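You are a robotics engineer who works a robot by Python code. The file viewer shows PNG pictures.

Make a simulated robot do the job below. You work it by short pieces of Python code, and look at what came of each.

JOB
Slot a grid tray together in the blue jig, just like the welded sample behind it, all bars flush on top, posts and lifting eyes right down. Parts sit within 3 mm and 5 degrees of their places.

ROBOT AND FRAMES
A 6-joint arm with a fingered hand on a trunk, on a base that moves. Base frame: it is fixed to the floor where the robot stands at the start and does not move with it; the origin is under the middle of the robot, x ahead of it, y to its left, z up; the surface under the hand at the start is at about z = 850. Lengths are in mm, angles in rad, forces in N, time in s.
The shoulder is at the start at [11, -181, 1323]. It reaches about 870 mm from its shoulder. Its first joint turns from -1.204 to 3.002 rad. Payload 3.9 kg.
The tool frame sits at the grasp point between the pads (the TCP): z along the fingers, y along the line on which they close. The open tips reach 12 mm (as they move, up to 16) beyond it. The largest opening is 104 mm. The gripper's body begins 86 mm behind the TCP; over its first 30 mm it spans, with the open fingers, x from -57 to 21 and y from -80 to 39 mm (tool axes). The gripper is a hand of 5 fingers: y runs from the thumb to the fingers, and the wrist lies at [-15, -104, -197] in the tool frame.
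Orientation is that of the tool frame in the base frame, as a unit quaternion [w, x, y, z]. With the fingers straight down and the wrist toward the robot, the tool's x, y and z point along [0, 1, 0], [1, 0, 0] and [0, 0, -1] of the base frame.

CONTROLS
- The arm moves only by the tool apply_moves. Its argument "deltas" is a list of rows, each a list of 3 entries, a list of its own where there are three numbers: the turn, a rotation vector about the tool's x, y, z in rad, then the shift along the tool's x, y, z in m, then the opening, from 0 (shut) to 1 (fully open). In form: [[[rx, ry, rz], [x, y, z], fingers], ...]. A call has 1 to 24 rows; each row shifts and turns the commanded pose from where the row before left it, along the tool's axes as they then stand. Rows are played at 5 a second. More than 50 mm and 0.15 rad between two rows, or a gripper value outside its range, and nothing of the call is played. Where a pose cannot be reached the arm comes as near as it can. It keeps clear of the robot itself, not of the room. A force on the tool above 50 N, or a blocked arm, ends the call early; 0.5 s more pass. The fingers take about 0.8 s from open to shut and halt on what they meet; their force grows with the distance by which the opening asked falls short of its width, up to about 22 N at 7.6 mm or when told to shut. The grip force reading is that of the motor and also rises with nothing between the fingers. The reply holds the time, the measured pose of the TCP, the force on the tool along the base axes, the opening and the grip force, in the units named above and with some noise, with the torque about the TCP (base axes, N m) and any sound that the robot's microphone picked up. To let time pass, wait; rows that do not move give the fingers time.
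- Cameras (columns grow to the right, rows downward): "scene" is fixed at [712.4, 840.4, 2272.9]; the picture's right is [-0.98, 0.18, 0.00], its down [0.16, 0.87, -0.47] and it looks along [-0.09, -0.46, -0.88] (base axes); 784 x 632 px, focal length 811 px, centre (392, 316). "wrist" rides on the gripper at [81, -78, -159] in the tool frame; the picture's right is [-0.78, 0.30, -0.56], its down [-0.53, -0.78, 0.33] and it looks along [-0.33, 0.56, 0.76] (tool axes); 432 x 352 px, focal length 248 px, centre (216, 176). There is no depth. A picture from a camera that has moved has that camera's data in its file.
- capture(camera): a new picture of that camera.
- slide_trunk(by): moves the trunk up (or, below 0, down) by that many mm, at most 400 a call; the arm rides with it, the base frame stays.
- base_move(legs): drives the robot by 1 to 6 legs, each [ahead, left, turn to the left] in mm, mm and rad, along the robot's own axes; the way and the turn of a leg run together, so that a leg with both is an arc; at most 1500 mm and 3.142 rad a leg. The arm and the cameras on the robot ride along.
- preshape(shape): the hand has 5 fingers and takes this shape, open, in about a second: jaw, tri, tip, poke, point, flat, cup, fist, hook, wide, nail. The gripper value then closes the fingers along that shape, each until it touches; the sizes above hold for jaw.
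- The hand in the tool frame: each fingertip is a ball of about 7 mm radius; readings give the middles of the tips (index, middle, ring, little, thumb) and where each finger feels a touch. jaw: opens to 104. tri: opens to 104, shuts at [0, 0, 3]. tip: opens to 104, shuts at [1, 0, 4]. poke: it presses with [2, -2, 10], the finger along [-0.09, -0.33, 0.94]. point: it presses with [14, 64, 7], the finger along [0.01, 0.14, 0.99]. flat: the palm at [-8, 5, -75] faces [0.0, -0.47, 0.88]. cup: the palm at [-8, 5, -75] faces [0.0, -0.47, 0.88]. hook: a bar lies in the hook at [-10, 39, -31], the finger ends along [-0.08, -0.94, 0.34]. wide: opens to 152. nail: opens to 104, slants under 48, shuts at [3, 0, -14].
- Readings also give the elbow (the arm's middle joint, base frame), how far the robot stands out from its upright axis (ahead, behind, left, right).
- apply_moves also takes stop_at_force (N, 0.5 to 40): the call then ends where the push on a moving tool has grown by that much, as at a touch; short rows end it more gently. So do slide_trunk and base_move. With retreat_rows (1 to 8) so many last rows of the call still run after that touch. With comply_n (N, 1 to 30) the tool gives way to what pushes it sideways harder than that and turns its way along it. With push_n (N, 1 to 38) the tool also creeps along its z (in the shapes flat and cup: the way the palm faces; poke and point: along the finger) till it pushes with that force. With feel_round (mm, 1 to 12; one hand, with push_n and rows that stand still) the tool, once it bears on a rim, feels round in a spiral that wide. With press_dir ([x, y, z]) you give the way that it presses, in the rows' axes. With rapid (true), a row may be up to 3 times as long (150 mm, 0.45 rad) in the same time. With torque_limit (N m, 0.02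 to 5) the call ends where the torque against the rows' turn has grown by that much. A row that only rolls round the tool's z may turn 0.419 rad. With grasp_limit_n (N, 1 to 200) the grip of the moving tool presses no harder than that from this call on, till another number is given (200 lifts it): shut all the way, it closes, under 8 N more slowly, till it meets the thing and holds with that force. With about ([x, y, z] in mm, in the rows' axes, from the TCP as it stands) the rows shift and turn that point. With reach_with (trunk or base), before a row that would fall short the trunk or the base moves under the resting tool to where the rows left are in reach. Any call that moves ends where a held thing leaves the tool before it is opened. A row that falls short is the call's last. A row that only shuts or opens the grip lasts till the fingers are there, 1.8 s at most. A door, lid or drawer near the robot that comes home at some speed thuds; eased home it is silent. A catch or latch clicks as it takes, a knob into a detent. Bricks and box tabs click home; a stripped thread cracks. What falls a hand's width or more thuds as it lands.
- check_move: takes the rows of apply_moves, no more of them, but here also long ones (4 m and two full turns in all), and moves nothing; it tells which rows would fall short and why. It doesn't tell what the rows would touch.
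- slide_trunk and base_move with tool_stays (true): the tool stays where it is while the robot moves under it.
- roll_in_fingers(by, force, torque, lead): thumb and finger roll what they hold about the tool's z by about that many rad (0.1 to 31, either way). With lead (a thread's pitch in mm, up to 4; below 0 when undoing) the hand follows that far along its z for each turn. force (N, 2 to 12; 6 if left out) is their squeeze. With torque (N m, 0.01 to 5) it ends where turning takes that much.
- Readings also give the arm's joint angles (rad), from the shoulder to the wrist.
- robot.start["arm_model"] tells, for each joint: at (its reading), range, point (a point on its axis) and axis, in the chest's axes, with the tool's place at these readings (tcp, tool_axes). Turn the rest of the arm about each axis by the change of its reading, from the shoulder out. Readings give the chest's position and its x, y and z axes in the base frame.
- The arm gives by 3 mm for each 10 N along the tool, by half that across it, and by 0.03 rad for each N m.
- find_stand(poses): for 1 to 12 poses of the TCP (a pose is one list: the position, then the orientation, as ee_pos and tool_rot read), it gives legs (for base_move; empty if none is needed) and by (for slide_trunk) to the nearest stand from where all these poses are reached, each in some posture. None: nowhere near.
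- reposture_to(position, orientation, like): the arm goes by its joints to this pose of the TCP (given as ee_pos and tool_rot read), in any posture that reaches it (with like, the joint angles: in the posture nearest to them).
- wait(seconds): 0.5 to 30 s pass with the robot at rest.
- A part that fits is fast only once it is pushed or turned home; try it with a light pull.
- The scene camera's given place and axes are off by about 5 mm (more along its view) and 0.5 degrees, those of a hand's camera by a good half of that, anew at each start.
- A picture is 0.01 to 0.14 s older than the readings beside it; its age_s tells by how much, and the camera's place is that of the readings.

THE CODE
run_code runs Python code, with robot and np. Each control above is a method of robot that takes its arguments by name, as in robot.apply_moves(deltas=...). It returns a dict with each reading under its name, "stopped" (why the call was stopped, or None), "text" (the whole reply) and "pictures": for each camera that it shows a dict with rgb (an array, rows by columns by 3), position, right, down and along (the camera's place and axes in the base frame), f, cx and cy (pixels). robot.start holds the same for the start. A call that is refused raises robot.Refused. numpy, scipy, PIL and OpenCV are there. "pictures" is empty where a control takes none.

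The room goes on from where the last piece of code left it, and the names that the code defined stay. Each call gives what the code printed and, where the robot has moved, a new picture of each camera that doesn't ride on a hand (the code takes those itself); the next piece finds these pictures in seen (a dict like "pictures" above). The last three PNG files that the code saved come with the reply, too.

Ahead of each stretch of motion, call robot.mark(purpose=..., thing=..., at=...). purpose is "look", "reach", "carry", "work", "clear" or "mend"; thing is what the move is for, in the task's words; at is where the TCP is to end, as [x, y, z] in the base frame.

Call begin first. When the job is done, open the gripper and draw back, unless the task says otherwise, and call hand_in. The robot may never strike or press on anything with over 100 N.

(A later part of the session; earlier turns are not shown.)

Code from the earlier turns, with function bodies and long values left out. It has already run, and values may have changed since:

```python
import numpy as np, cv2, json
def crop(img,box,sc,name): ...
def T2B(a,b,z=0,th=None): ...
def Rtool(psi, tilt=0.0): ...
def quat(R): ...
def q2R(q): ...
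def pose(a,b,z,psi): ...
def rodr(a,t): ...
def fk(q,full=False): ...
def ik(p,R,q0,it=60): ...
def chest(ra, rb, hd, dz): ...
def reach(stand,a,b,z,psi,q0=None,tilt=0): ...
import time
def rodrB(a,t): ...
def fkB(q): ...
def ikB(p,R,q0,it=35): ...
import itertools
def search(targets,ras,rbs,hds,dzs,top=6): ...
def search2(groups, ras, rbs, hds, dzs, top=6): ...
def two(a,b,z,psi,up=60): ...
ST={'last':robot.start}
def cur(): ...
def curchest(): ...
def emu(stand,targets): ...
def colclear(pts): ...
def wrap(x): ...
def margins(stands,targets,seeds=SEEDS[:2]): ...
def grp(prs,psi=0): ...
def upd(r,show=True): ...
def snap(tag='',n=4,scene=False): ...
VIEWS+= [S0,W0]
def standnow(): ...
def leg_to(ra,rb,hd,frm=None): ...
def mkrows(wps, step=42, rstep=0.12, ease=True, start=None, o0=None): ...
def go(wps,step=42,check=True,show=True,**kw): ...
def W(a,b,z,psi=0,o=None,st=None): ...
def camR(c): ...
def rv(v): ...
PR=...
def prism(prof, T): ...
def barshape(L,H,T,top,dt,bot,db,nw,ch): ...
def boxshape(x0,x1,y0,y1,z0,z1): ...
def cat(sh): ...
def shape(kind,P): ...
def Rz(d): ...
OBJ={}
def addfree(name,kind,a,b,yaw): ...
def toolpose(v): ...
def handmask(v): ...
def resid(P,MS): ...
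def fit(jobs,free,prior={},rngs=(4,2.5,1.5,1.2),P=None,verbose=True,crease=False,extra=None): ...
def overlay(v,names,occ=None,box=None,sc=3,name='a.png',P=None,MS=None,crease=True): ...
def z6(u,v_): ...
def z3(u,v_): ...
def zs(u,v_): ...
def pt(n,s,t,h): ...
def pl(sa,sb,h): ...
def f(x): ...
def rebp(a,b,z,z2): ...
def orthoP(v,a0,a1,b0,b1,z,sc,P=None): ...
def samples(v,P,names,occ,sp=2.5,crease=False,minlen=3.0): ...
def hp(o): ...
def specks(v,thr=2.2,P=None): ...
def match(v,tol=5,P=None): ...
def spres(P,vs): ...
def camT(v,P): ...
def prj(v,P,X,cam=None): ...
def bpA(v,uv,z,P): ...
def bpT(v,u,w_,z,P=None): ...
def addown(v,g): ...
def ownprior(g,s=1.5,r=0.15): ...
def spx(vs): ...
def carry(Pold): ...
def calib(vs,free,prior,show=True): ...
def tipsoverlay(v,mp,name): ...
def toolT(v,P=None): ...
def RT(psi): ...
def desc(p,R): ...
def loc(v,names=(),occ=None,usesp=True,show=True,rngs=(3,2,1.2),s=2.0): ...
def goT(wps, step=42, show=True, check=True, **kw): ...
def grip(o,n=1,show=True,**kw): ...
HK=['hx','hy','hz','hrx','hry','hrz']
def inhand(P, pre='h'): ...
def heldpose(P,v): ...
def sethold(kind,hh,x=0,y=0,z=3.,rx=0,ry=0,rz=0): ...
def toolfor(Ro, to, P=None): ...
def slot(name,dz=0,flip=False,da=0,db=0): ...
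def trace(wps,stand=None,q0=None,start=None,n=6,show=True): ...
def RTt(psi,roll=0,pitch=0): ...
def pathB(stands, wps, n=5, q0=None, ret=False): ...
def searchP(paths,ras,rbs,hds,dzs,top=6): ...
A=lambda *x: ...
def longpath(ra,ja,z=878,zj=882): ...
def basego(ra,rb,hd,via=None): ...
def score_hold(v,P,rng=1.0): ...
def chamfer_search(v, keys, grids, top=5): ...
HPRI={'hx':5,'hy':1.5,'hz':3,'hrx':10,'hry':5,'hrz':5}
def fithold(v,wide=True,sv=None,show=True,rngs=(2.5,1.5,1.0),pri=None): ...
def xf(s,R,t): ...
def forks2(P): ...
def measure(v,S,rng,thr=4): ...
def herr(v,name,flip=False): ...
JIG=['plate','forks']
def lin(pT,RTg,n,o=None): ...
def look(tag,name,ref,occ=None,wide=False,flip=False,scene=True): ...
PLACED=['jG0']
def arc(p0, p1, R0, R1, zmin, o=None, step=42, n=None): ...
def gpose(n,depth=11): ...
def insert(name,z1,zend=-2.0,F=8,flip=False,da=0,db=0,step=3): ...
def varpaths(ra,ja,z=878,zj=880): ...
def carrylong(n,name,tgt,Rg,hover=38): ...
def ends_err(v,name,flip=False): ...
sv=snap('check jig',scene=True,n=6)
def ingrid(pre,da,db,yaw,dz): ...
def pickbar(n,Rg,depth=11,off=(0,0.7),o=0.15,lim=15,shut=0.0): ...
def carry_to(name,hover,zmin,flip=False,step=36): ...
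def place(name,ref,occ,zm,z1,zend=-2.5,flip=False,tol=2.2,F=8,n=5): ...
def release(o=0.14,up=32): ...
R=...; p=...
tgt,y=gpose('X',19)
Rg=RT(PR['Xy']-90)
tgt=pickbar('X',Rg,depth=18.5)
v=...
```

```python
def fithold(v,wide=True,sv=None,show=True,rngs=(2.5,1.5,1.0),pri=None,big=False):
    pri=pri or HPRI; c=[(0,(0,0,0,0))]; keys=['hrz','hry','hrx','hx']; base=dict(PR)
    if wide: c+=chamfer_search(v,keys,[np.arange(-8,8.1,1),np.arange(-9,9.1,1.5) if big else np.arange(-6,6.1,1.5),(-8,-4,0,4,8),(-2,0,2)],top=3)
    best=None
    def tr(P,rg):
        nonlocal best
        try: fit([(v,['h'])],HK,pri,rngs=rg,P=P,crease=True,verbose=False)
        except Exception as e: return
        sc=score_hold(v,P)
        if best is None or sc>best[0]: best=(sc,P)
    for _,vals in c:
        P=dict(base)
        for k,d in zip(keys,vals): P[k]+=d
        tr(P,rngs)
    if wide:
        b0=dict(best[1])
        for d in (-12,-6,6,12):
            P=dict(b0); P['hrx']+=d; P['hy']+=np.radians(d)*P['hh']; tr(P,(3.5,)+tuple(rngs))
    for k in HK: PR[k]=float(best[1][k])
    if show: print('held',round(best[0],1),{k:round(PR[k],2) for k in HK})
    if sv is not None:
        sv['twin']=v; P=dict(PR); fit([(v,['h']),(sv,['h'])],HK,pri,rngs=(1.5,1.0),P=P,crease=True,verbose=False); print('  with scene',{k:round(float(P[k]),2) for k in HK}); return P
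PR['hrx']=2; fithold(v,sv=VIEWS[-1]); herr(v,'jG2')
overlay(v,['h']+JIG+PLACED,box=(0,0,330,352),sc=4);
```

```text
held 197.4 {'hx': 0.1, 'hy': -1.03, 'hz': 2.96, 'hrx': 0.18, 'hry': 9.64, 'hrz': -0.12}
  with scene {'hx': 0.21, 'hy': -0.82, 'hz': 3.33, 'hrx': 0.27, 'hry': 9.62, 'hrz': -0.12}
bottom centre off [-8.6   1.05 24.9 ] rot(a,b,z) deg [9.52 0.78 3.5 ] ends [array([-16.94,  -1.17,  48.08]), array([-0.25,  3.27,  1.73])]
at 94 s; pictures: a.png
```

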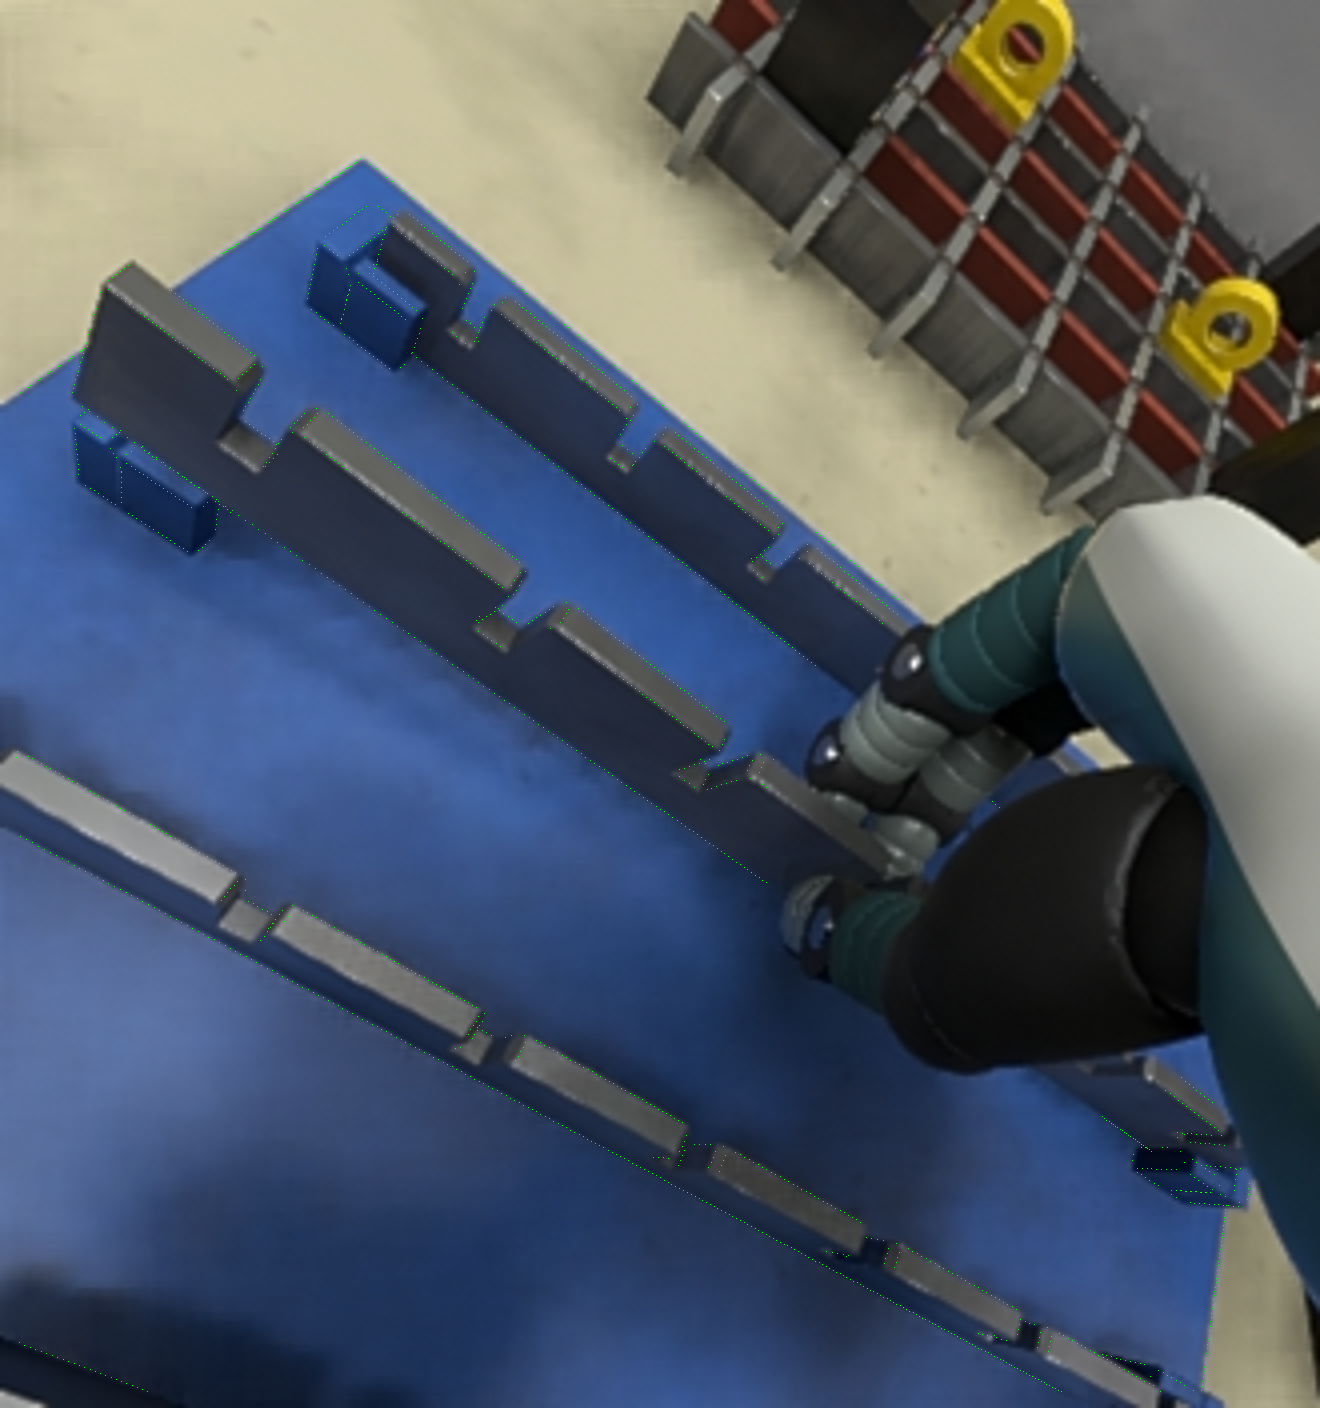

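```python
p,R=ST['est']
Rn=Rz(-3.5)@R; pn=p+A(8.5,0.3,-12.0)
r=goT(lin(p+A(7.5,0.2,-6),Rz(-3.1)@R,4)+[(pn,Rn,None,3)],stop_at_force=10)
PR['hry']=5.; v=look('X half','jG2',JIG+PLACED,wide=True)
overlay(v,['h']+JIG+PLACED,box=(0,0,330,352),sc=3);
```

```text
t 95.4 T [ 551.9 -154.4  891.5] psi 0.09 tilt [-0.17 -0.44] F [-1.6, 1.0, -2.1] M [0.0, 0.02, -0.01] w 1.1 g 15.4 stop None
   > touch: [[7.9, 2.9, 3.2], [-9.5, 2.7, 4.7], -, -, [-0.7, -2.2, 3.3]]
   > joints allow a turn about the tool's z of: [2.094, -0.698]
loc v52 specks 6 own [-1.44 -0.4   0.29  0.02 -0.05  0.14] p=[ 550.78 -154.64  891.19] psi=0.25 tilt(x,y up)=[-0.05 -0.44]
held 161.1 {'hx': 0.36, 'hy': -1.09, 'hz': 2.85, 'hrx': 3.08, 'hry': 4.91, 'hrz': -0.23}
  with scene {'hx': 0.46, 'hy': -0.92, 'hz': 3.19, 'hrx': 3.14, 'hry': 4.87, 'hrz': -0.21}
bottom centre off [-0.83  0.4  13.93] rot(a,b,z) deg [4.84 3.55 0.21] ends [array([-0.97, -0.1 , 25.78]), array([-0.69,  0.91,  2.07])]
at 95 s; pictures: scene, a.png
```

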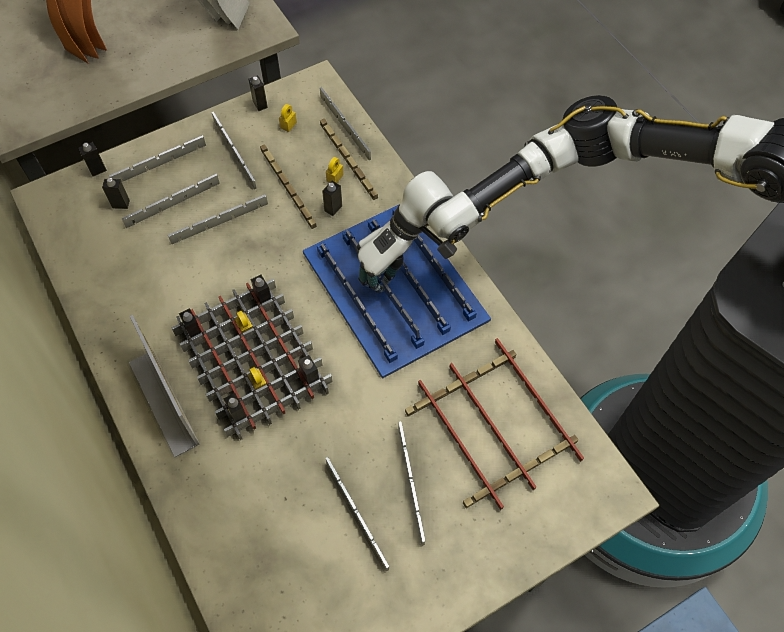

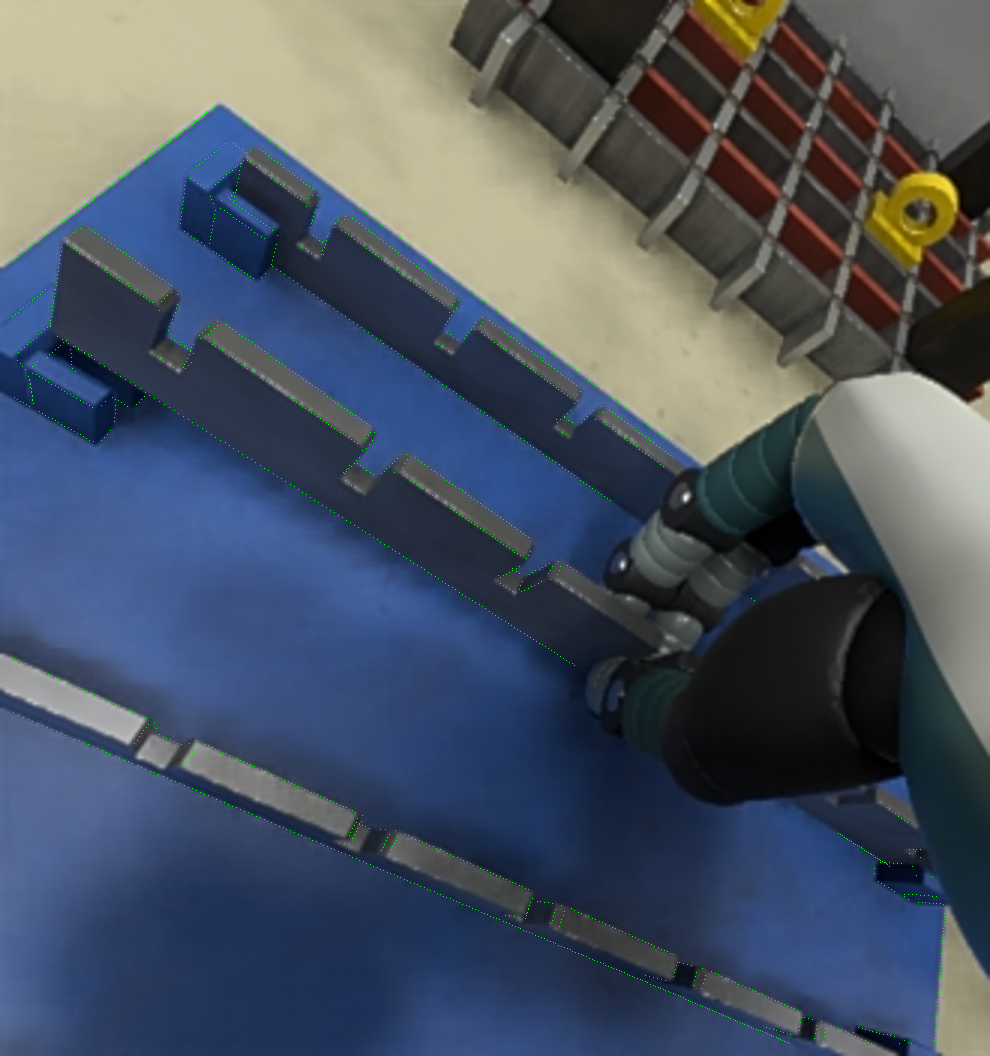

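```python
p,R=ST['est']; Rn=rv(np.radians([0,-2.5,0]))@R
r=goT([(p+A(0.2,0.2,-4),Rn,None,2),(p+A(0.2,0.3,-16.0),Rn,None,2.5)],stop_at_force=8); ST['cmd']=ST['est']
PR['hry']=0.5; v=look('X in','jG2',JIG+PLACED,wide=True)
d,_=herr(v,'jG2')
if abs(d[2])<1.5:
    p,R=release(); PLACED.append('jG2')
overlay(v,['h']+JIG+PLACED[:3],box=(0,0,330,352),sc=3);
```

```text
t 97.2 T [ 551.6 -153.1  878.3] psi 0.26 tilt [-0.49  2.3 ] F [1.2, -0.4, 0.9] M [-0.05, 0.01, 0.02] w 1.8 g 15.1 stop None
   > touch: [[8.1, 3.4, 2.0], [-7.8, 3.3, 3.2], -, -, [-1.4, -2.2, 3.2]]
   > joints allow a turn about the tool's z of: [2.094, -0.698]
loc v54 specks 8 own [-1.51  0.9   1.46  0.01  0.    0.09] p=[ 551.26 -154.09  876.89] psi=0.27 tilt(x,y up)=[-0.41  2.3 ]
held 183.8 {'hx': 0.16, 'hy': -1.48, 'hz': 2.11, 'hrx': 2.51, 'hry': 0.51, 'hrz': -0.06}
  with scene {'hx': 0.24, 'hy': -1.22, 'hz': 2.65, 'hrx': 2.65, 'hry': 0.36, 'hrz': 0.01}
bottom centre off [-0.02 -0.12  0.24] rot(a,b,z) deg [0.1  0.2  0.08] ends [array([-0.21, -0.13,  0.47]), array([ 0.16, -0.12, -0.  ])]
bottom centre off [-0.02 -0.12  0.24] rot(a,b,z) deg [0.1  0.2  0.08] ends [array([-0.21, -0.13,  0.47]), array([ 0.16, -0.12, -0.  ])]
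t 99.4 T [ 552.  -152.7  878.6] psi 0.1 tilt [-0.3   2.17] F [0.4, 0.3, 0.0] M [0.01, 0.01, 0.03] w 15.2 g 0.1 stop None
   > mean force: [-0.24, 0.09, -0.51]
   > joints allow a turn about the tool's z of: [2.094, -0.698]
[[9.2, 13.8, 4.4], [-8.1, 14.6, 5.0], [-25.2, -7.5, -58.3], [-36.8, -9.3, -65.3], [0.2, -15.4, 3.3]]
at 99 s; pictures: scene, a.png
```

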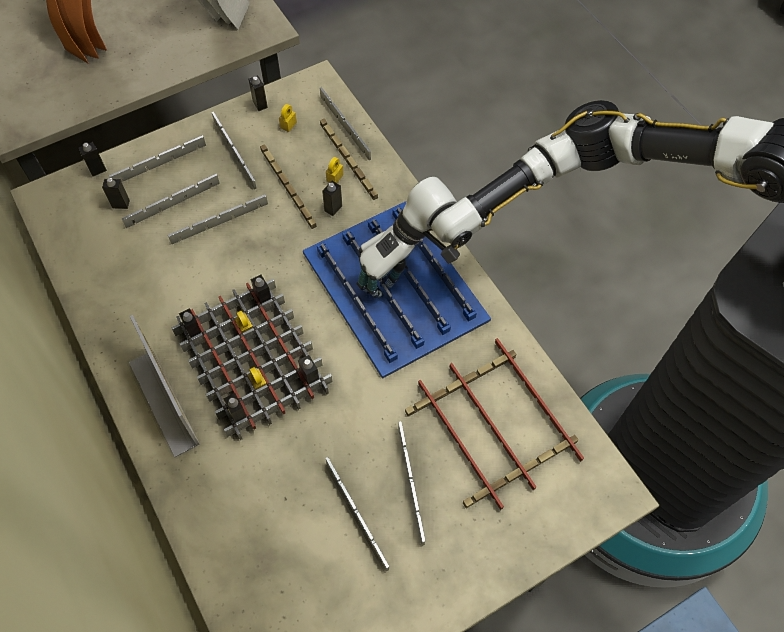

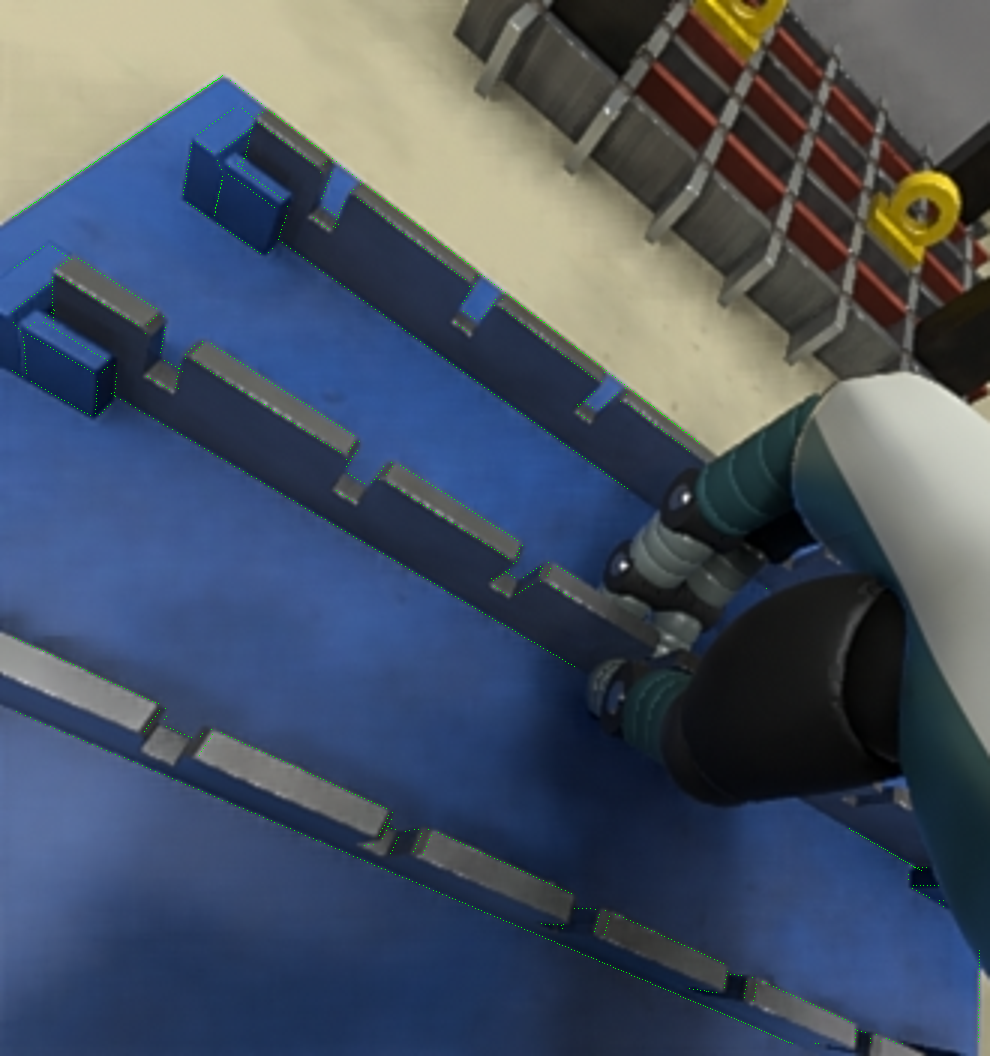

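```python
v2=VIEWS[2]
for uv in [(165,925),(185,965),(200,915),(490,610),(585,545),(25,795)]:
    print(uv,[bpT(v2,uv[0]/3,uv[1]/3,z).round()[:2] for z in (0,100,200,700)])
crop(np.clip(v2['rgb']*1.8,0,255).astype(np.uint8),(0,140,230,352),5,'a.png')
crop(np.clip(VIEWS[3]['rgb']*1.8,0,255).astype(np.uint8),(0,0,200,352),3,'b.png')
print([bpT(sv,u,w_,PR['zt']).round() for u,w_ in [(327,60),(659,505),(11,189),(447,630)]])
```

```text
(165, 925) [array([399., 415.]), array([400., 425.]), array([402., 435.]), array([409., 485.])]
(185, 965) [array([380., 352.]), array([383., 367.]), array([386., 381.]), array([399., 453.])]
(200, 915) [array([435., 388.]), array([434., 400.]), array([432., 412.]), array([427., 472.])]
(490, 610) [array([1123.,  405.]), array([1073.,  416.]), array([1024.,  426.]), array([777., 480.])]
(585, 545) [array([1412.,  355.]), array([1342.,  370.]), array([1272.,  384.]), array([924., 455.])]
(25, 795) [array([404., 686.]), array([405., 677.]), array([406., 668.]), array([411., 623.])]
[array([ 344., -776.,  851.]), array([340., 469., 851.]), array([1117., -778.,  851.]), array([777., 457., 851.])]
at 99 s; pictures: a.png, b.png
```

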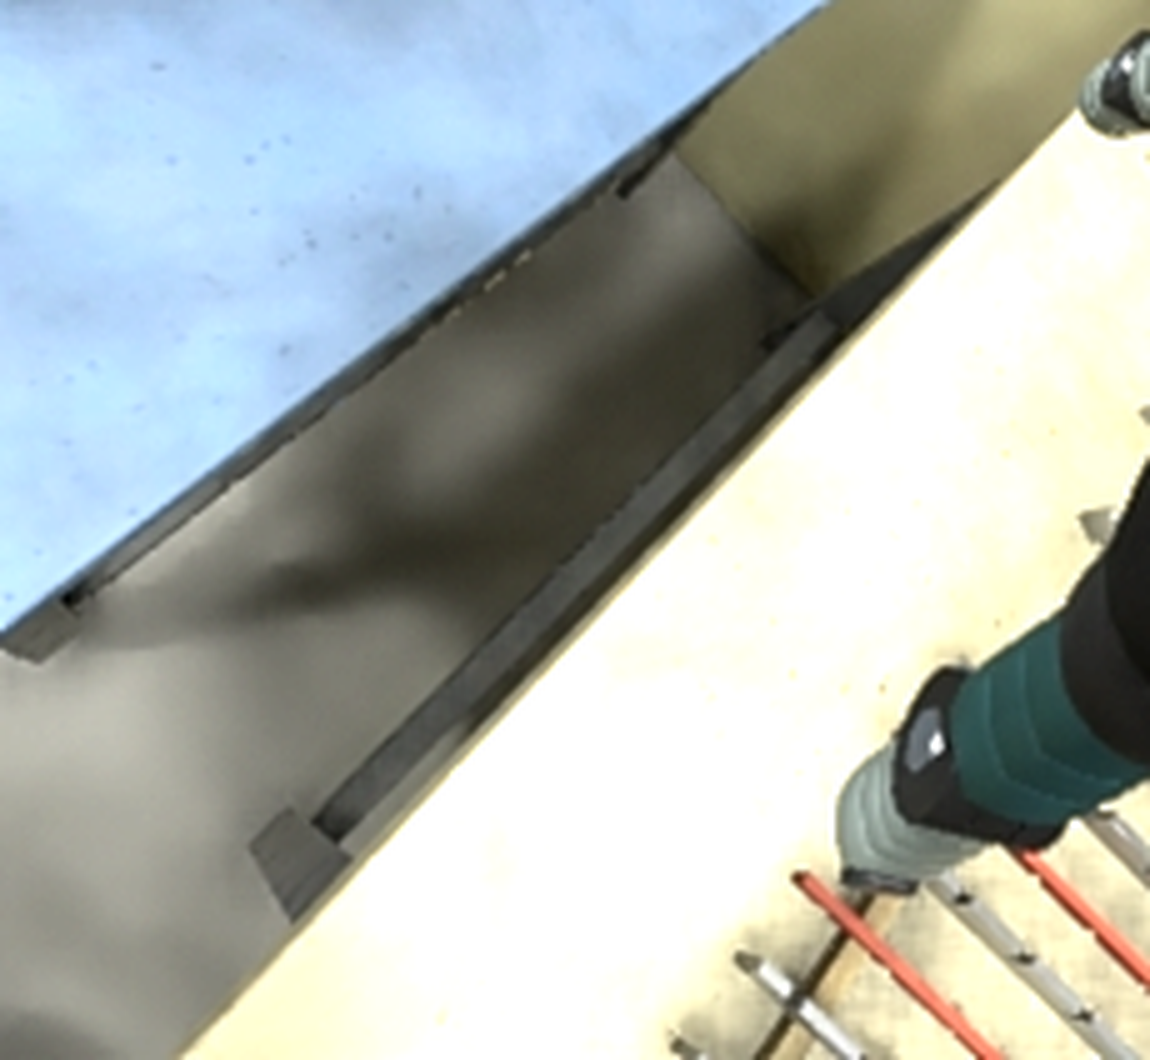

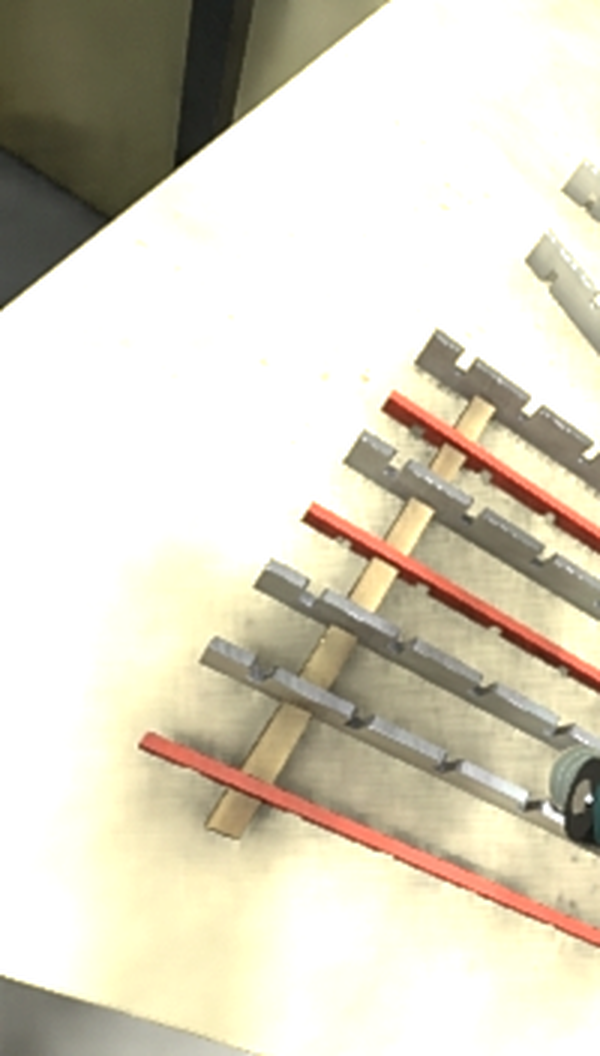

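```python
for n,(a,b,y) in dict(C1=(763,-470,-2.2),C2=(829,-563,2.3),C3=(811,-678,0.4),C4=(656,-622,89.0),C5=(408,-563,90.9)).items(): PR[n+'a'],PR[n+'b'],PR[n+'y']=a,b,y
CRR=['C1','C2','C3','C4','C5']; cf=[n+k for n in CRR for k in 'aby']
fit([(sv,CRR),(VIEWS[1],CRR)],cf,rngs=(4,3,2,1.2),crease=True)
overlay(sv,CRR,box=(70,70,400,260),sc=4)
def cpath(n,psi,sb,var=(0,3,0),zc=975):
    a,b=PR[n+'a'],PR[n+'b']; y,ro,pi=var
    return [(A(a,b,869),RTt(psi)),(A(a,b,zc),RTt(psi)),(A(520,sb,zc-20),RTt(90+y,ro,pi)),(A(520,sb,882),RTt(90+y,ro,pi))]
paths=[cpath('C3',90,-274),cpath('C2',92,-234),cpath('C1',88,-194),cpath('C4',0,-154),cpath('C5',0,-114),cpath('C4',180,-154),cpath('C5',180,-114)]
st,M=searchP(paths,[0,50,100],[-700,-630,-560,-490,-420,-350,-280,-200,-100],[0,0.3,0.6,0.9,1.2],[-150,-75,0],top=3)
for cols in ([0],[1],[2],[3],[4],[5],[6],[0,1],[0,1,2],[2,3],[3,4],[2,3,4],[5,6],[0,1,2,5]):
    m=M[:,cols].min(1); print(cols,[(st[i],round(float(m[i]),2)) for i in np.argsort(-m)[:4]])
```

```text
n 583 mad 0.097 C1a=762.50±0.74 C1b=-471.60±0.22 C1y=-1.74±0.20 C2a=829.45±0.68 C2b=-565.23±0.24 C2y=2.45±0.21 C3a=810.26±1.05 C3b=-680.60±0.25 C3y=0.66±0.23 C4a=657.40±0.43 C4b=-595.29±10.17 C4y=89.15±0.36 C5a=407.00±0.22 C5b=-570.57±1.37 C5y=91.57±0.18
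[50.0, -700.0, 0.9, -75.0] [-0.55 -0.94 -0.25 -0.67 -1.05 -1.08 -1.03]
[100.0, -700.0, 1.2, -75.0] [-1.19  0.05  0.2  -1.16 -1.01  0.13 -0.08]
[50.0, -630.0, 0.9, -75.0] [-0.56 -0.88  0.23  0.05 -0.32 -1.21 -0.19]
t 4.7
[0] [((100, -700, 0.9, -75), 0.1), ((100, -700, 0.9, 0), 0.04), ((50, -700, 0.9, -150), 0.04), ((100, -700, 0.9, -150), -0.04)]
[1] [((100, -700, 0.9, -75), 0.13), ((100, -700, 1.2, 0), 0.09), ((100, -700, 0.9, -150), 0.08), ((100, -700, 1.2, -75), 0.05)]
[2] [((50, -700, 1.2, -75), 0.33), ((50, -700, 1.2, 0), 0.33), ((50, -420, 0.9, 0), 0.26), ((50, -630, 1.2, 0), 0.25)]
[3] [((50, -100, 0.3, 0), 0.22), ((0, -630, 0.9, -75), 0.15), ((0, -420, 0.6, -75), 0.12), ((0, -490, 0.6, -75), 0.12)]
[4] [((0, -630, 1.2, 0), -0.06), ((0, -560, 0.9, 0), -0.16), ((0, -560, 0.9, -75), -0.18), ((0, -200, 0, 0), -0.18)]
[5] [((100, -700, 1.2, -75), 0.13), ((50, -630, 1.2, 0), 0.12), ((100, -700, 1.2, 0), 0.11), ((100, -700, 1.2, -150), 0.07)]
[6] [((50, -560, 0.9, 0), 0.05), ((0, -560, 0.9, 0), 0.05), ((100, -700, 1.2, 0), -0.01), ((0, -560, 0.9, -75), -0.05)]
[0, 1] [((100, -700, 0.9, -75), 0.1), ((100, -700, 0.9, -150), -0.04), ((100, -630, 0.9, -75), -0.09), ((100, -630, 0.9, -150), -0.21)]
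[0, 1, 2] [((100, -700, 0.9, -75), 0.1), ((100, -700, 0.9, -150), -0.04), ((100, -630, 0.9, -75), -0.09), ((100, -630, 0.9, -150), -0.21)]
[2, 3] [((50, -630, 0.9, -75), 0.05), ((50, -490, 0.6, -75), -0.02), ((100, -630, 0.9, -75), -0.05), ((100, -700, 0.9, -75), -0.09)]
[3, 4] [((0, -280, 0, -75), -0.23), ((50, -630, 0.9, -75), -0.32), ((0, -350, 0, -75), -0.32), ((0, -280, 0, 0), -0.34)]
[2, 3, 4] [((50, -630, 0.9, -75), -0.32), ((50, -630, 0.9, 0), -0.7), ((50, -490, 0.6, 0), -0.76), ((50, -560, 0.6, 0), -0.82)]
[5, 6] [((100, -700, 1.2, 0), -0.01), ((100, -700, 1.2, -75), -0.08), ((100, -560, 0.9, 0), -0.18), ((100, -700, 1.2, -150), -0.2)]
[0, 1, 2, 5] [((100, -560, 0.9, 0), -0.54), ((100, -700, 0.9, 0), -0.76), ((50, -700, 1.2, -75), -0.85), ((100, -630, 0.9, -75), -0.9)]
at 99 s; pictures: a.png
```

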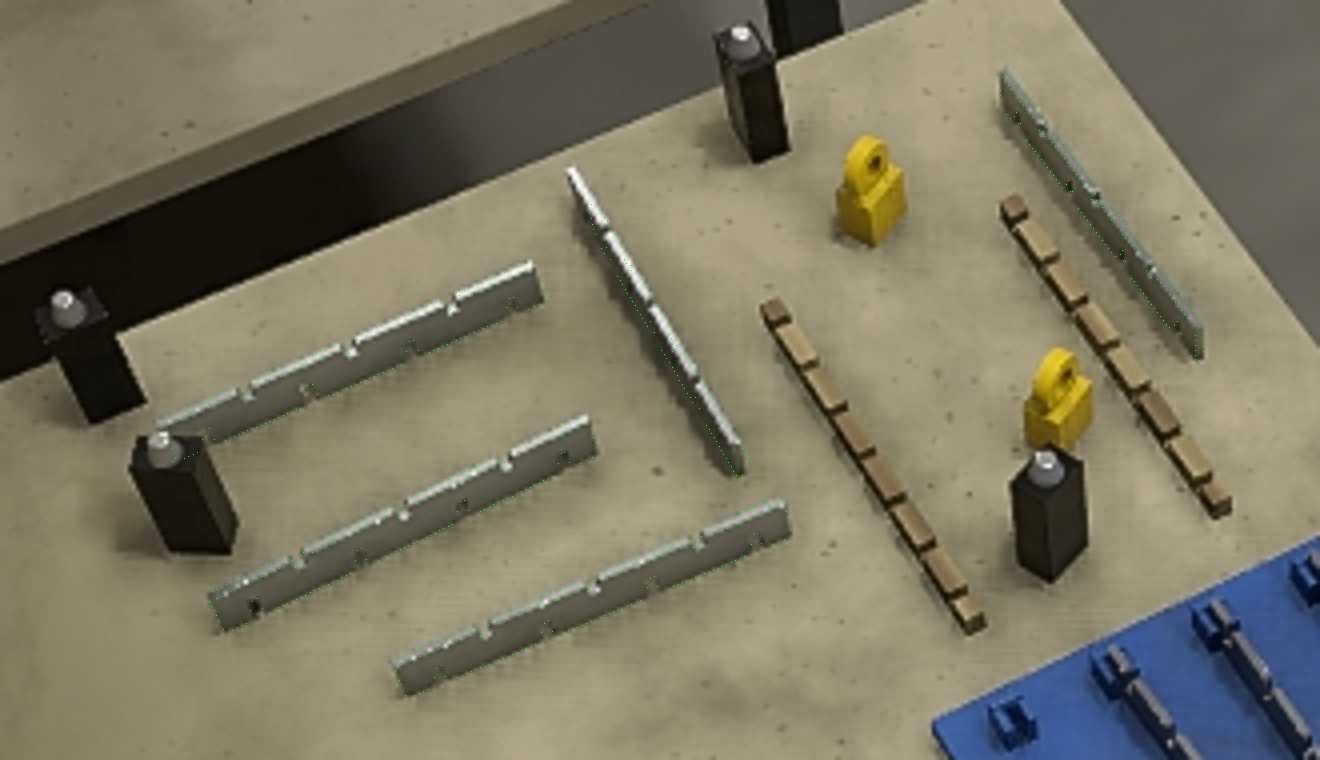

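```python
X1=bpT(sv,70+572/4,70+169/4,PR['zt']+29); X2=bpT(sv,70+738/4,70+442/4,PR['zt']+29); print(X1,X2,np.linalg.norm(X1-X2)); PR['C4b']=(X1[1]+X2[1])/2; PR['C4a']=(X1[0]+X2[0])/2
def legclear(ra,rb):
    return min(np.hypot(max(385-ra,0),max(lo-rb,0,rb-hi))-284 for lo,hi in((-735,-690),(380,425)))
def searchS(paths,ras,rbs,hds,dzs,groups,top=4,minleg=18):
    st=[s for s in itertools.product(ras,rbs,hds,dzs) if legclear(*s[:2])>=minleg]; t0=time.time()
    M=np.array([pathB(st,p).min(1) for p in paths]).T
    for cols in groups:
        m=M[:,cols].min(1); print(cols,[(tuple(round(float(x),2) for x in st[i]),round(float(m[i]),2)) for i in np.argsort(-m)[:top]])
    print('t',round(time.time()-t0,1)); return st,M
paths=[cpath('C3',90,-274,zc=960),cpath('C2',92,-234,zc=960),cpath('C1',88,-194,zc=960),cpath('C4',180,-154,zc=960),cpath('C4',0,-154,zc=960)]
st,M=searchS(paths,[50,80,105],[-820,-780,-740,-700,-660,-620,-580,-540],[0.8,0.95,1.1,1.25,1.4,1.55],[-200,-150,-100,-50,0],[[0],[1],[2],[3],[4],[0,1],[0,1,2],[0,1,2,3]])
```

```text
[ 654.5628978  -734.45718906  880.28564213] [ 656.72401231 -515.27656734  880.28564213] 219.1912757275759
[0] [((80.0, -820.0, 1.1, -50.0), 0.34), ((80.0, -820.0, 1.1, -100.0), 0.29), ((80.0, -820.0, 1.25, 0.0), 0.28), ((50.0, -780.0, 1.1, -100.0), 0.28)]
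[1] [((80.0, -780.0, 1.25, -100.0), 0.27), ((80.0, -820.0, 1.25, -150.0), 0.25), ((80.0, -740.0, 1.1, -100.0), 0.22), ((80.0, -740.0, 1.25, -50.0), 0.21)]
[2] [((50.0, -740.0, 1.25, -50.0), 0.46), ((80.0, -780.0, 1.4, 0.0), 0.44), ((50.0, -780.0, 1.4, -50.0), 0.44), ((80.0, -820.0, 1.4, -100.0), 0.41)]
[3] [((80.0, -700.0, 1.25, 0.0), 0.19), ((50.0, -700.0, 1.25, -50.0), 0.14), ((80.0, -740.0, 1.25, -50.0), 0.14), ((50.0, -700.0, 1.25, 0.0), 0.13)]
[4] [((50.0, -660.0, 0.95, -50.0), 0.06), ((50.0, -620.0, 0.8, -50.0), -0.01), ((50.0, -580.0, 0.8, -50.0), -0.03), ((50.0, -580.0, 0.8, 0.0), -0.04)]
[0, 1] [((80.0, -780.0, 1.1, -150.0), 0.05), ((80.0, -660.0, 0.95, -100.0), 0.02), ((80.0, -740.0, 1.1, -100.0), -0.02), ((80.0, -700.0, 0.95, -150.0), -0.06)]
[0, 1, 2] [((80.0, -780.0, 1.1, -150.0), 0.05), ((80.0, -660.0, 0.95, -100.0), 0.02), ((80.0, -740.0, 1.1, -100.0), -0.02), ((80.0, -700.0, 0.95, -150.0), -0.06)]
[0, 1, 2, 3] [((80.0, -740.0, 1.1, -100.0), -0.28), ((105.0, -540.0, 0.8, -50.0), -0.29), ((80.0, -620.0, 0.95, -50.0), -0.53), ((80.0, -740.0, 1.1, -50.0), -0.57)]
t 4.1
at 99 s; pictures: none, as the robot has not moved
```

```python
st,M=searchS(paths[:4],[60,82],[-820,-800,-780,-760,-740,-720,-700],[1.0,1.06,1.12,1.18,1.24,1.3],[-150,-125,-100,-75,-50,-25],[[0],[1],[0,1],[0,1,2],[2,3],[1,2,3],[0,1,2,3]])
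for s_ in [(82,-780,1.12,-100)]:
    for p_ in paths[:4]:
        m,qs=pathB([s_],p_,ret=True); print(m.round(2)); print(qs[:,0].round(2))
```

```text
[0] [((60.0, -820.0, 1.18, -75.0), 0.37), ((60.0, -800.0, 1.12, -75.0), 0.37), ((82.0, -820.0, 1.18, -50.0), 0.36), ((82.0, -820.0, 1.18, -25.0), 0.36)]
[1] [((82.0, -800.0, 1.3, -100.0), 0.3), ((82.0, -760.0, 1.24, -75.0), 0.29), ((82.0, -820.0, 1.3, -125.0), 0.29), ((82.0, -780.0, 1.3, -75.0), 0.28)]
[0, 1] [((82.0, -740.0, 1.06, -100.0), 0.14), ((82.0, -780.0, 1.12, -125.0), 0.11), ((82.0, -760.0, 1.06, -125.0), 0.1), ((82.0, -720.0, 1.06, -100.0), 0.09)]
[0, 1, 2] [((82.0, -740.0, 1.06, -100.0), 0.14), ((82.0, -780.0, 1.12, -125.0), 0.11), ((82.0, -760.0, 1.06, -125.0), 0.1), ((82.0, -720.0, 1.06, -100.0), 0.09)]
[2, 3] [((82.0, -760.0, 1.3, -50.0), 0.2), ((82.0, -720.0, 1.24, -25.0), 0.18), ((60.0, -740.0, 1.3, -25.0), 0.16), ((60.0, -740.0, 1.3, -50.0), 0.16)]
[1, 2, 3] [((82.0, -760.0, 1.3, -50.0), 0.2), ((82.0, -720.0, 1.24, -50.0), 0.14), ((82.0, -740.0, 1.24, -75.0), 0.13), ((82.0, -740.0, 1.24, -100.0), 0.13)]
[0, 1, 2, 3] [((82.0, -700.0, 1.06, -50.0), -0.19), ((82.0, -700.0, 1.06, -75.0), -0.22), ((82.0, -720.0, 1.06, -75.0), -0.27), ((82.0, -720.0, 1.06, -100.0), -0.3)]
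t 3.3
[[0.49 0.22 0.19 0.23]]
[[ 0.2   1.16  0.    1.16  1.61 -1.18 -0.92]
 [ 0.16  1.36  0.    1.29  1.77 -1.2  -0.79]
 [ 0.8  -0.01  0.    1.32  0.28 -1.48 -0.38]
 [ 0.73 -0.01  0.    1.25  0.28 -1.34 -0.42]]
[[-0.02  0.39  0.36  0.36]]
[[ 0.97  0.75  0.    0.52  0.99 -1.35 -1.17]
 [ 0.94  0.82  0.    0.83  1.02 -1.54 -0.95]
 [ 0.92 -0.04  0.    1.09  0.25 -1.36 -0.39]
 [ 0.87 -0.04  0.    1.    0.26 -1.22 -0.44]]
[[0.47 0.49 0.33 0.21]]
[[ 0.75  0.61  0.    0.99  0.88 -1.33 -0.74]
 [ 0.83  0.65  0.    1.14  0.88 -1.52 -0.62]
 [ 1.08 -0.07  0.    0.76  0.24 -1.2  -0.41]
 [ 1.06 -0.06  0.    0.61  0.26 -1.04 -0.46]]
[[-0.21 -0.61 -0.65 -0.76]]
[[ 0.55  0.74  0.    1.26  1.28 -2.22 -1.93]
 [ 0.64  0.83  0.    1.39  1.51 -2.31 -1.7 ]
 [ 1.42 -0.09  0.    0.07  0.29 -0.84 -0.48]
 [ 1.34 -0.08  0.    0.07  0.29 -0.76 -0.5 ]]
at 99 s; pictures: none, as the robot has not moved
```

```python
SR1=(74,-750,1.06,-110)
print([round(float(pathB([SR1],p_).min()),2) for p_ in paths[:3]])
def equiv(p,R,s_to,s_from=None):
    # the pose that, at the present stand, has the same place in the chest as (p,R) has at stand s_to
    s0=standnow() if s_from is None else s_from
    Rb=rodr(np.array([0,0,1.]),s0[2]-s_to[2]); return Rb@(p-A(s_to[0],s_to[1],s_to[3]))+A(s0[0],s0[1],s0[3]),Rb@R
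ph=A(PR['C3a']-20,PR['C3b'],990); Rh=RT(90.6)
pe,Re=equiv(ph,Rh,SR1); print(desc(pe,Re))
p,R=ST['est']; wps=[(p+A(0,0,36),R,0.14,14)]+arc(p+A(0,0,36),pe,R,Re,0,0.15)
print(trace(wps,n=1,show=False))
```

```text
[0.15, -0.52, 0.3]
p=[ 551.    -84.21 1101.8 ] psi=47.35 tilt(x,y up)=[0. 0.]
(np.float64(-0.11063484285653105), array([-0.38091178,  1.88309006,  0.        ,  1.28948583,  2.55896315,
       -0.89527779, -1.08519441]))
at 99 s; pictures: none, as the robot has not moved
```

```python
st,M=searchS(paths[:4],[66,76],[-820,-800,-780,-760,-740,-720],[1.12,1.18,1.24,1.3,1.36,1.42],[-100,-80,-60,-40],[[0],[1,2],[1,2,3]],top=6)
```

```text
[0] [((76.0, -820.0, 1.18, -40.0), 0.4), ((66.0, -820.0, 1.18, -60.0), 0.39), ((66.0, -820.0, 1.12, -80.0), 0.39), ((66.0, -800.0, 1.12, -60.0), 0.38), ((76.0, -820.0, 1.12, -40.0), 0.37), ((76.0, -820.0, 1.12, -60.0), 0.37)]
[1, 2] [((76.0, -760.0, 1.3, -80.0), 0.25), ((76.0, -780.0, 1.3, -100.0), 0.24), ((76.0, -720.0, 1.24, -60.0), 0.23), ((76.0, -740.0, 1.24, -80.0), 0.23), ((76.0, -760.0, 1.24, -100.0), 0.21), ((76.0, -780.0, 1.24, -100.0), 0.21)]
[1, 2, 3] [((76.0, -760.0, 1.3, -60.0), 0.17), ((76.0, -720.0, 1.24, -60.0), 0.15), ((66.0, -720.0, 1.24, -80.0), 0.14), ((66.0, -760.0, 1.3, -100.0), 0.14), ((76.0, -740.0, 1.24, -80.0), 0.11), ((76.0, -740.0, 1.24, -100.0), 0.11)]
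t 2.7
at 99 s; pictures: none, as the robot has not moved
```

```python
SR0=(72,-810,1.16,-65); SR1=(76,-755,1.29,-65)
print(round(float(pathB([SR0],paths[0]).min()),2),[round(float(pathB([SR1],p_).min()),2) for p_ in paths[1:4]])
for dd,psi in [((-20,0),90.6),((-10,20),90.6),((-20,40),90.6),((0,60),90.6)]:
    ph=A(PR['C3a']+dd[0],PR['C3b']+dd[1],985); pe,Re=equiv(ph,RT(psi),SR0)
    p,R=ST['est']; wps=[(p+A(0,0,36),R,0.14,14)]+arc(p+A(0,0,36),pe,R,Re,0,0.15)
    w_,q=trace(wps,n=1,show=False); print(desc(pe,Re),round(w_,2),q.round(2),robot.check_move(deltas=mkrows(wps,start=ST['est']))['text'][:100])
```

```text
0.38 [0.21, 0.43, 0.18]
p=[ 550.79 -100.97 1051.8 ] psi=41.62 tilt(x,y up)=[0. 0.] 0.77 [-0.01  1.47  0.    1.36  1.9  -1.03 -0.76] every row is in reach
fingertips at the last pose, as now bent (base frame): [[552.0, 109.0, 1047.0]
p=[ 572.45  -95.39 1051.8 ] psi=41.62 tilt(x,y up)=[0. 0.] 0.74 [ 0.29  1.24  0.    1.28  1.6  -1.26 -0.73] every row is in reach
fingertips at the last pose, as now bent (base frame): [[570.0, 122.0, 1047.0]
p=[ 580.97  -74.72 1051.8 ] psi=41.62 tilt(x,y up)=[0. 0.] 0.72 [ 0.33  1.19  0.    1.32  1.52 -1.29 -0.68] every row is in reach
fingertips at the last pose, as now bent (base frame): [[572.0, 144.0, 1047.0]
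p=[ 609.19  -76.68 1051.8 ] psi=41.62 tilt(x,y up)=[0. 0.] 0.57 [ 0.59  1.03  0.    1.13  1.3  -1.44 -0.77] every row is in reach
fingertips at the last pose, as now bent (base frame): [[599.0, 151.0, 1047.0]
at 99 s; pictures: scene
```

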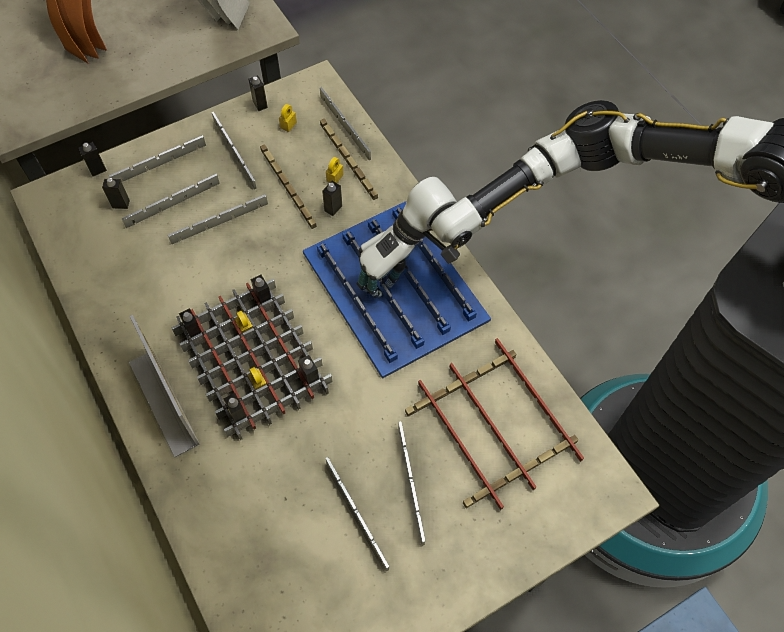

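```python
ph=A(PR['C3a']-10,PR['C3b']+15,985); pe,Re=equiv(ph,RT(90.6),SR0)
p,R=ST['est']; ST['thing']='cross bar'
robot.mark(purpose='reach',thing='cross bar at the far right',at=T2B(PR['C3a'],PR['C3b'],869).tolist())
r=goT([(p+A(0,0,36),R,0.14,14)]+arc(p+A(0,0,36),pe,R,Re,0,0.2))
basego(*SR0[:3])
def trunk(by):
    p,R=ST['est']; r=upd(robot.slide_trunk(by=float(by))); ST['est']=(p+A(0,0,by),R); return r
trunk(-65); print(standnow())
v=snap('C3 high'); loc(v,[],s=3)
overlay(v,CRR,box=(0,0,432,352),sc=3);
```

```text
t 102.5 T [ 568.7  -95.9 1050.7] psi 41.7 tilt [-0.19  0.17] F [-0.5, -0.6, 0.4] M [0.0, -0.03, -0.03] w 20.5 g 0.0 stop None
   > joints allow a turn about the tool's z of: [0.175, -0.524]
t 112.5 T [ 795.2 -670.5 1049.3] psi 91.03 tilt [0.2  0.15] F [-0.2, 0.2, 0.4] M [0.01, -0.01, -0.01] w 20.5 g 0.1 stop None
   > cut short: leg 1
stand [  71.25 -822.67    1.17    1.4 ] p=[ 798.76 -674.5  1051.8 ] psi=90.90 tilt(x,y up)=[-0. -0.]
t 113.8 T [ 794.9 -670.1  986. ] psi 91.03 tilt [0.09 0.13] F [0.2, 0.3, 0.1] M [-0.03, -0.02, -0.01] w 20.5 g 0.0 stop None
(np.float64(71.13158912946503), np.float64(-822.4135377216969), np.float64(1.165170137357117), -62.899999999999864)
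loc v56 specks 98 own [ 0.02  1.57  0.72 -0.02  0.03  0.01] p=[ 794.3  -667.16  985.62] psi=90.98 tilt(x,y up)=[-0.08  0.18]
at 114 s; pictures: scene, a.png
```

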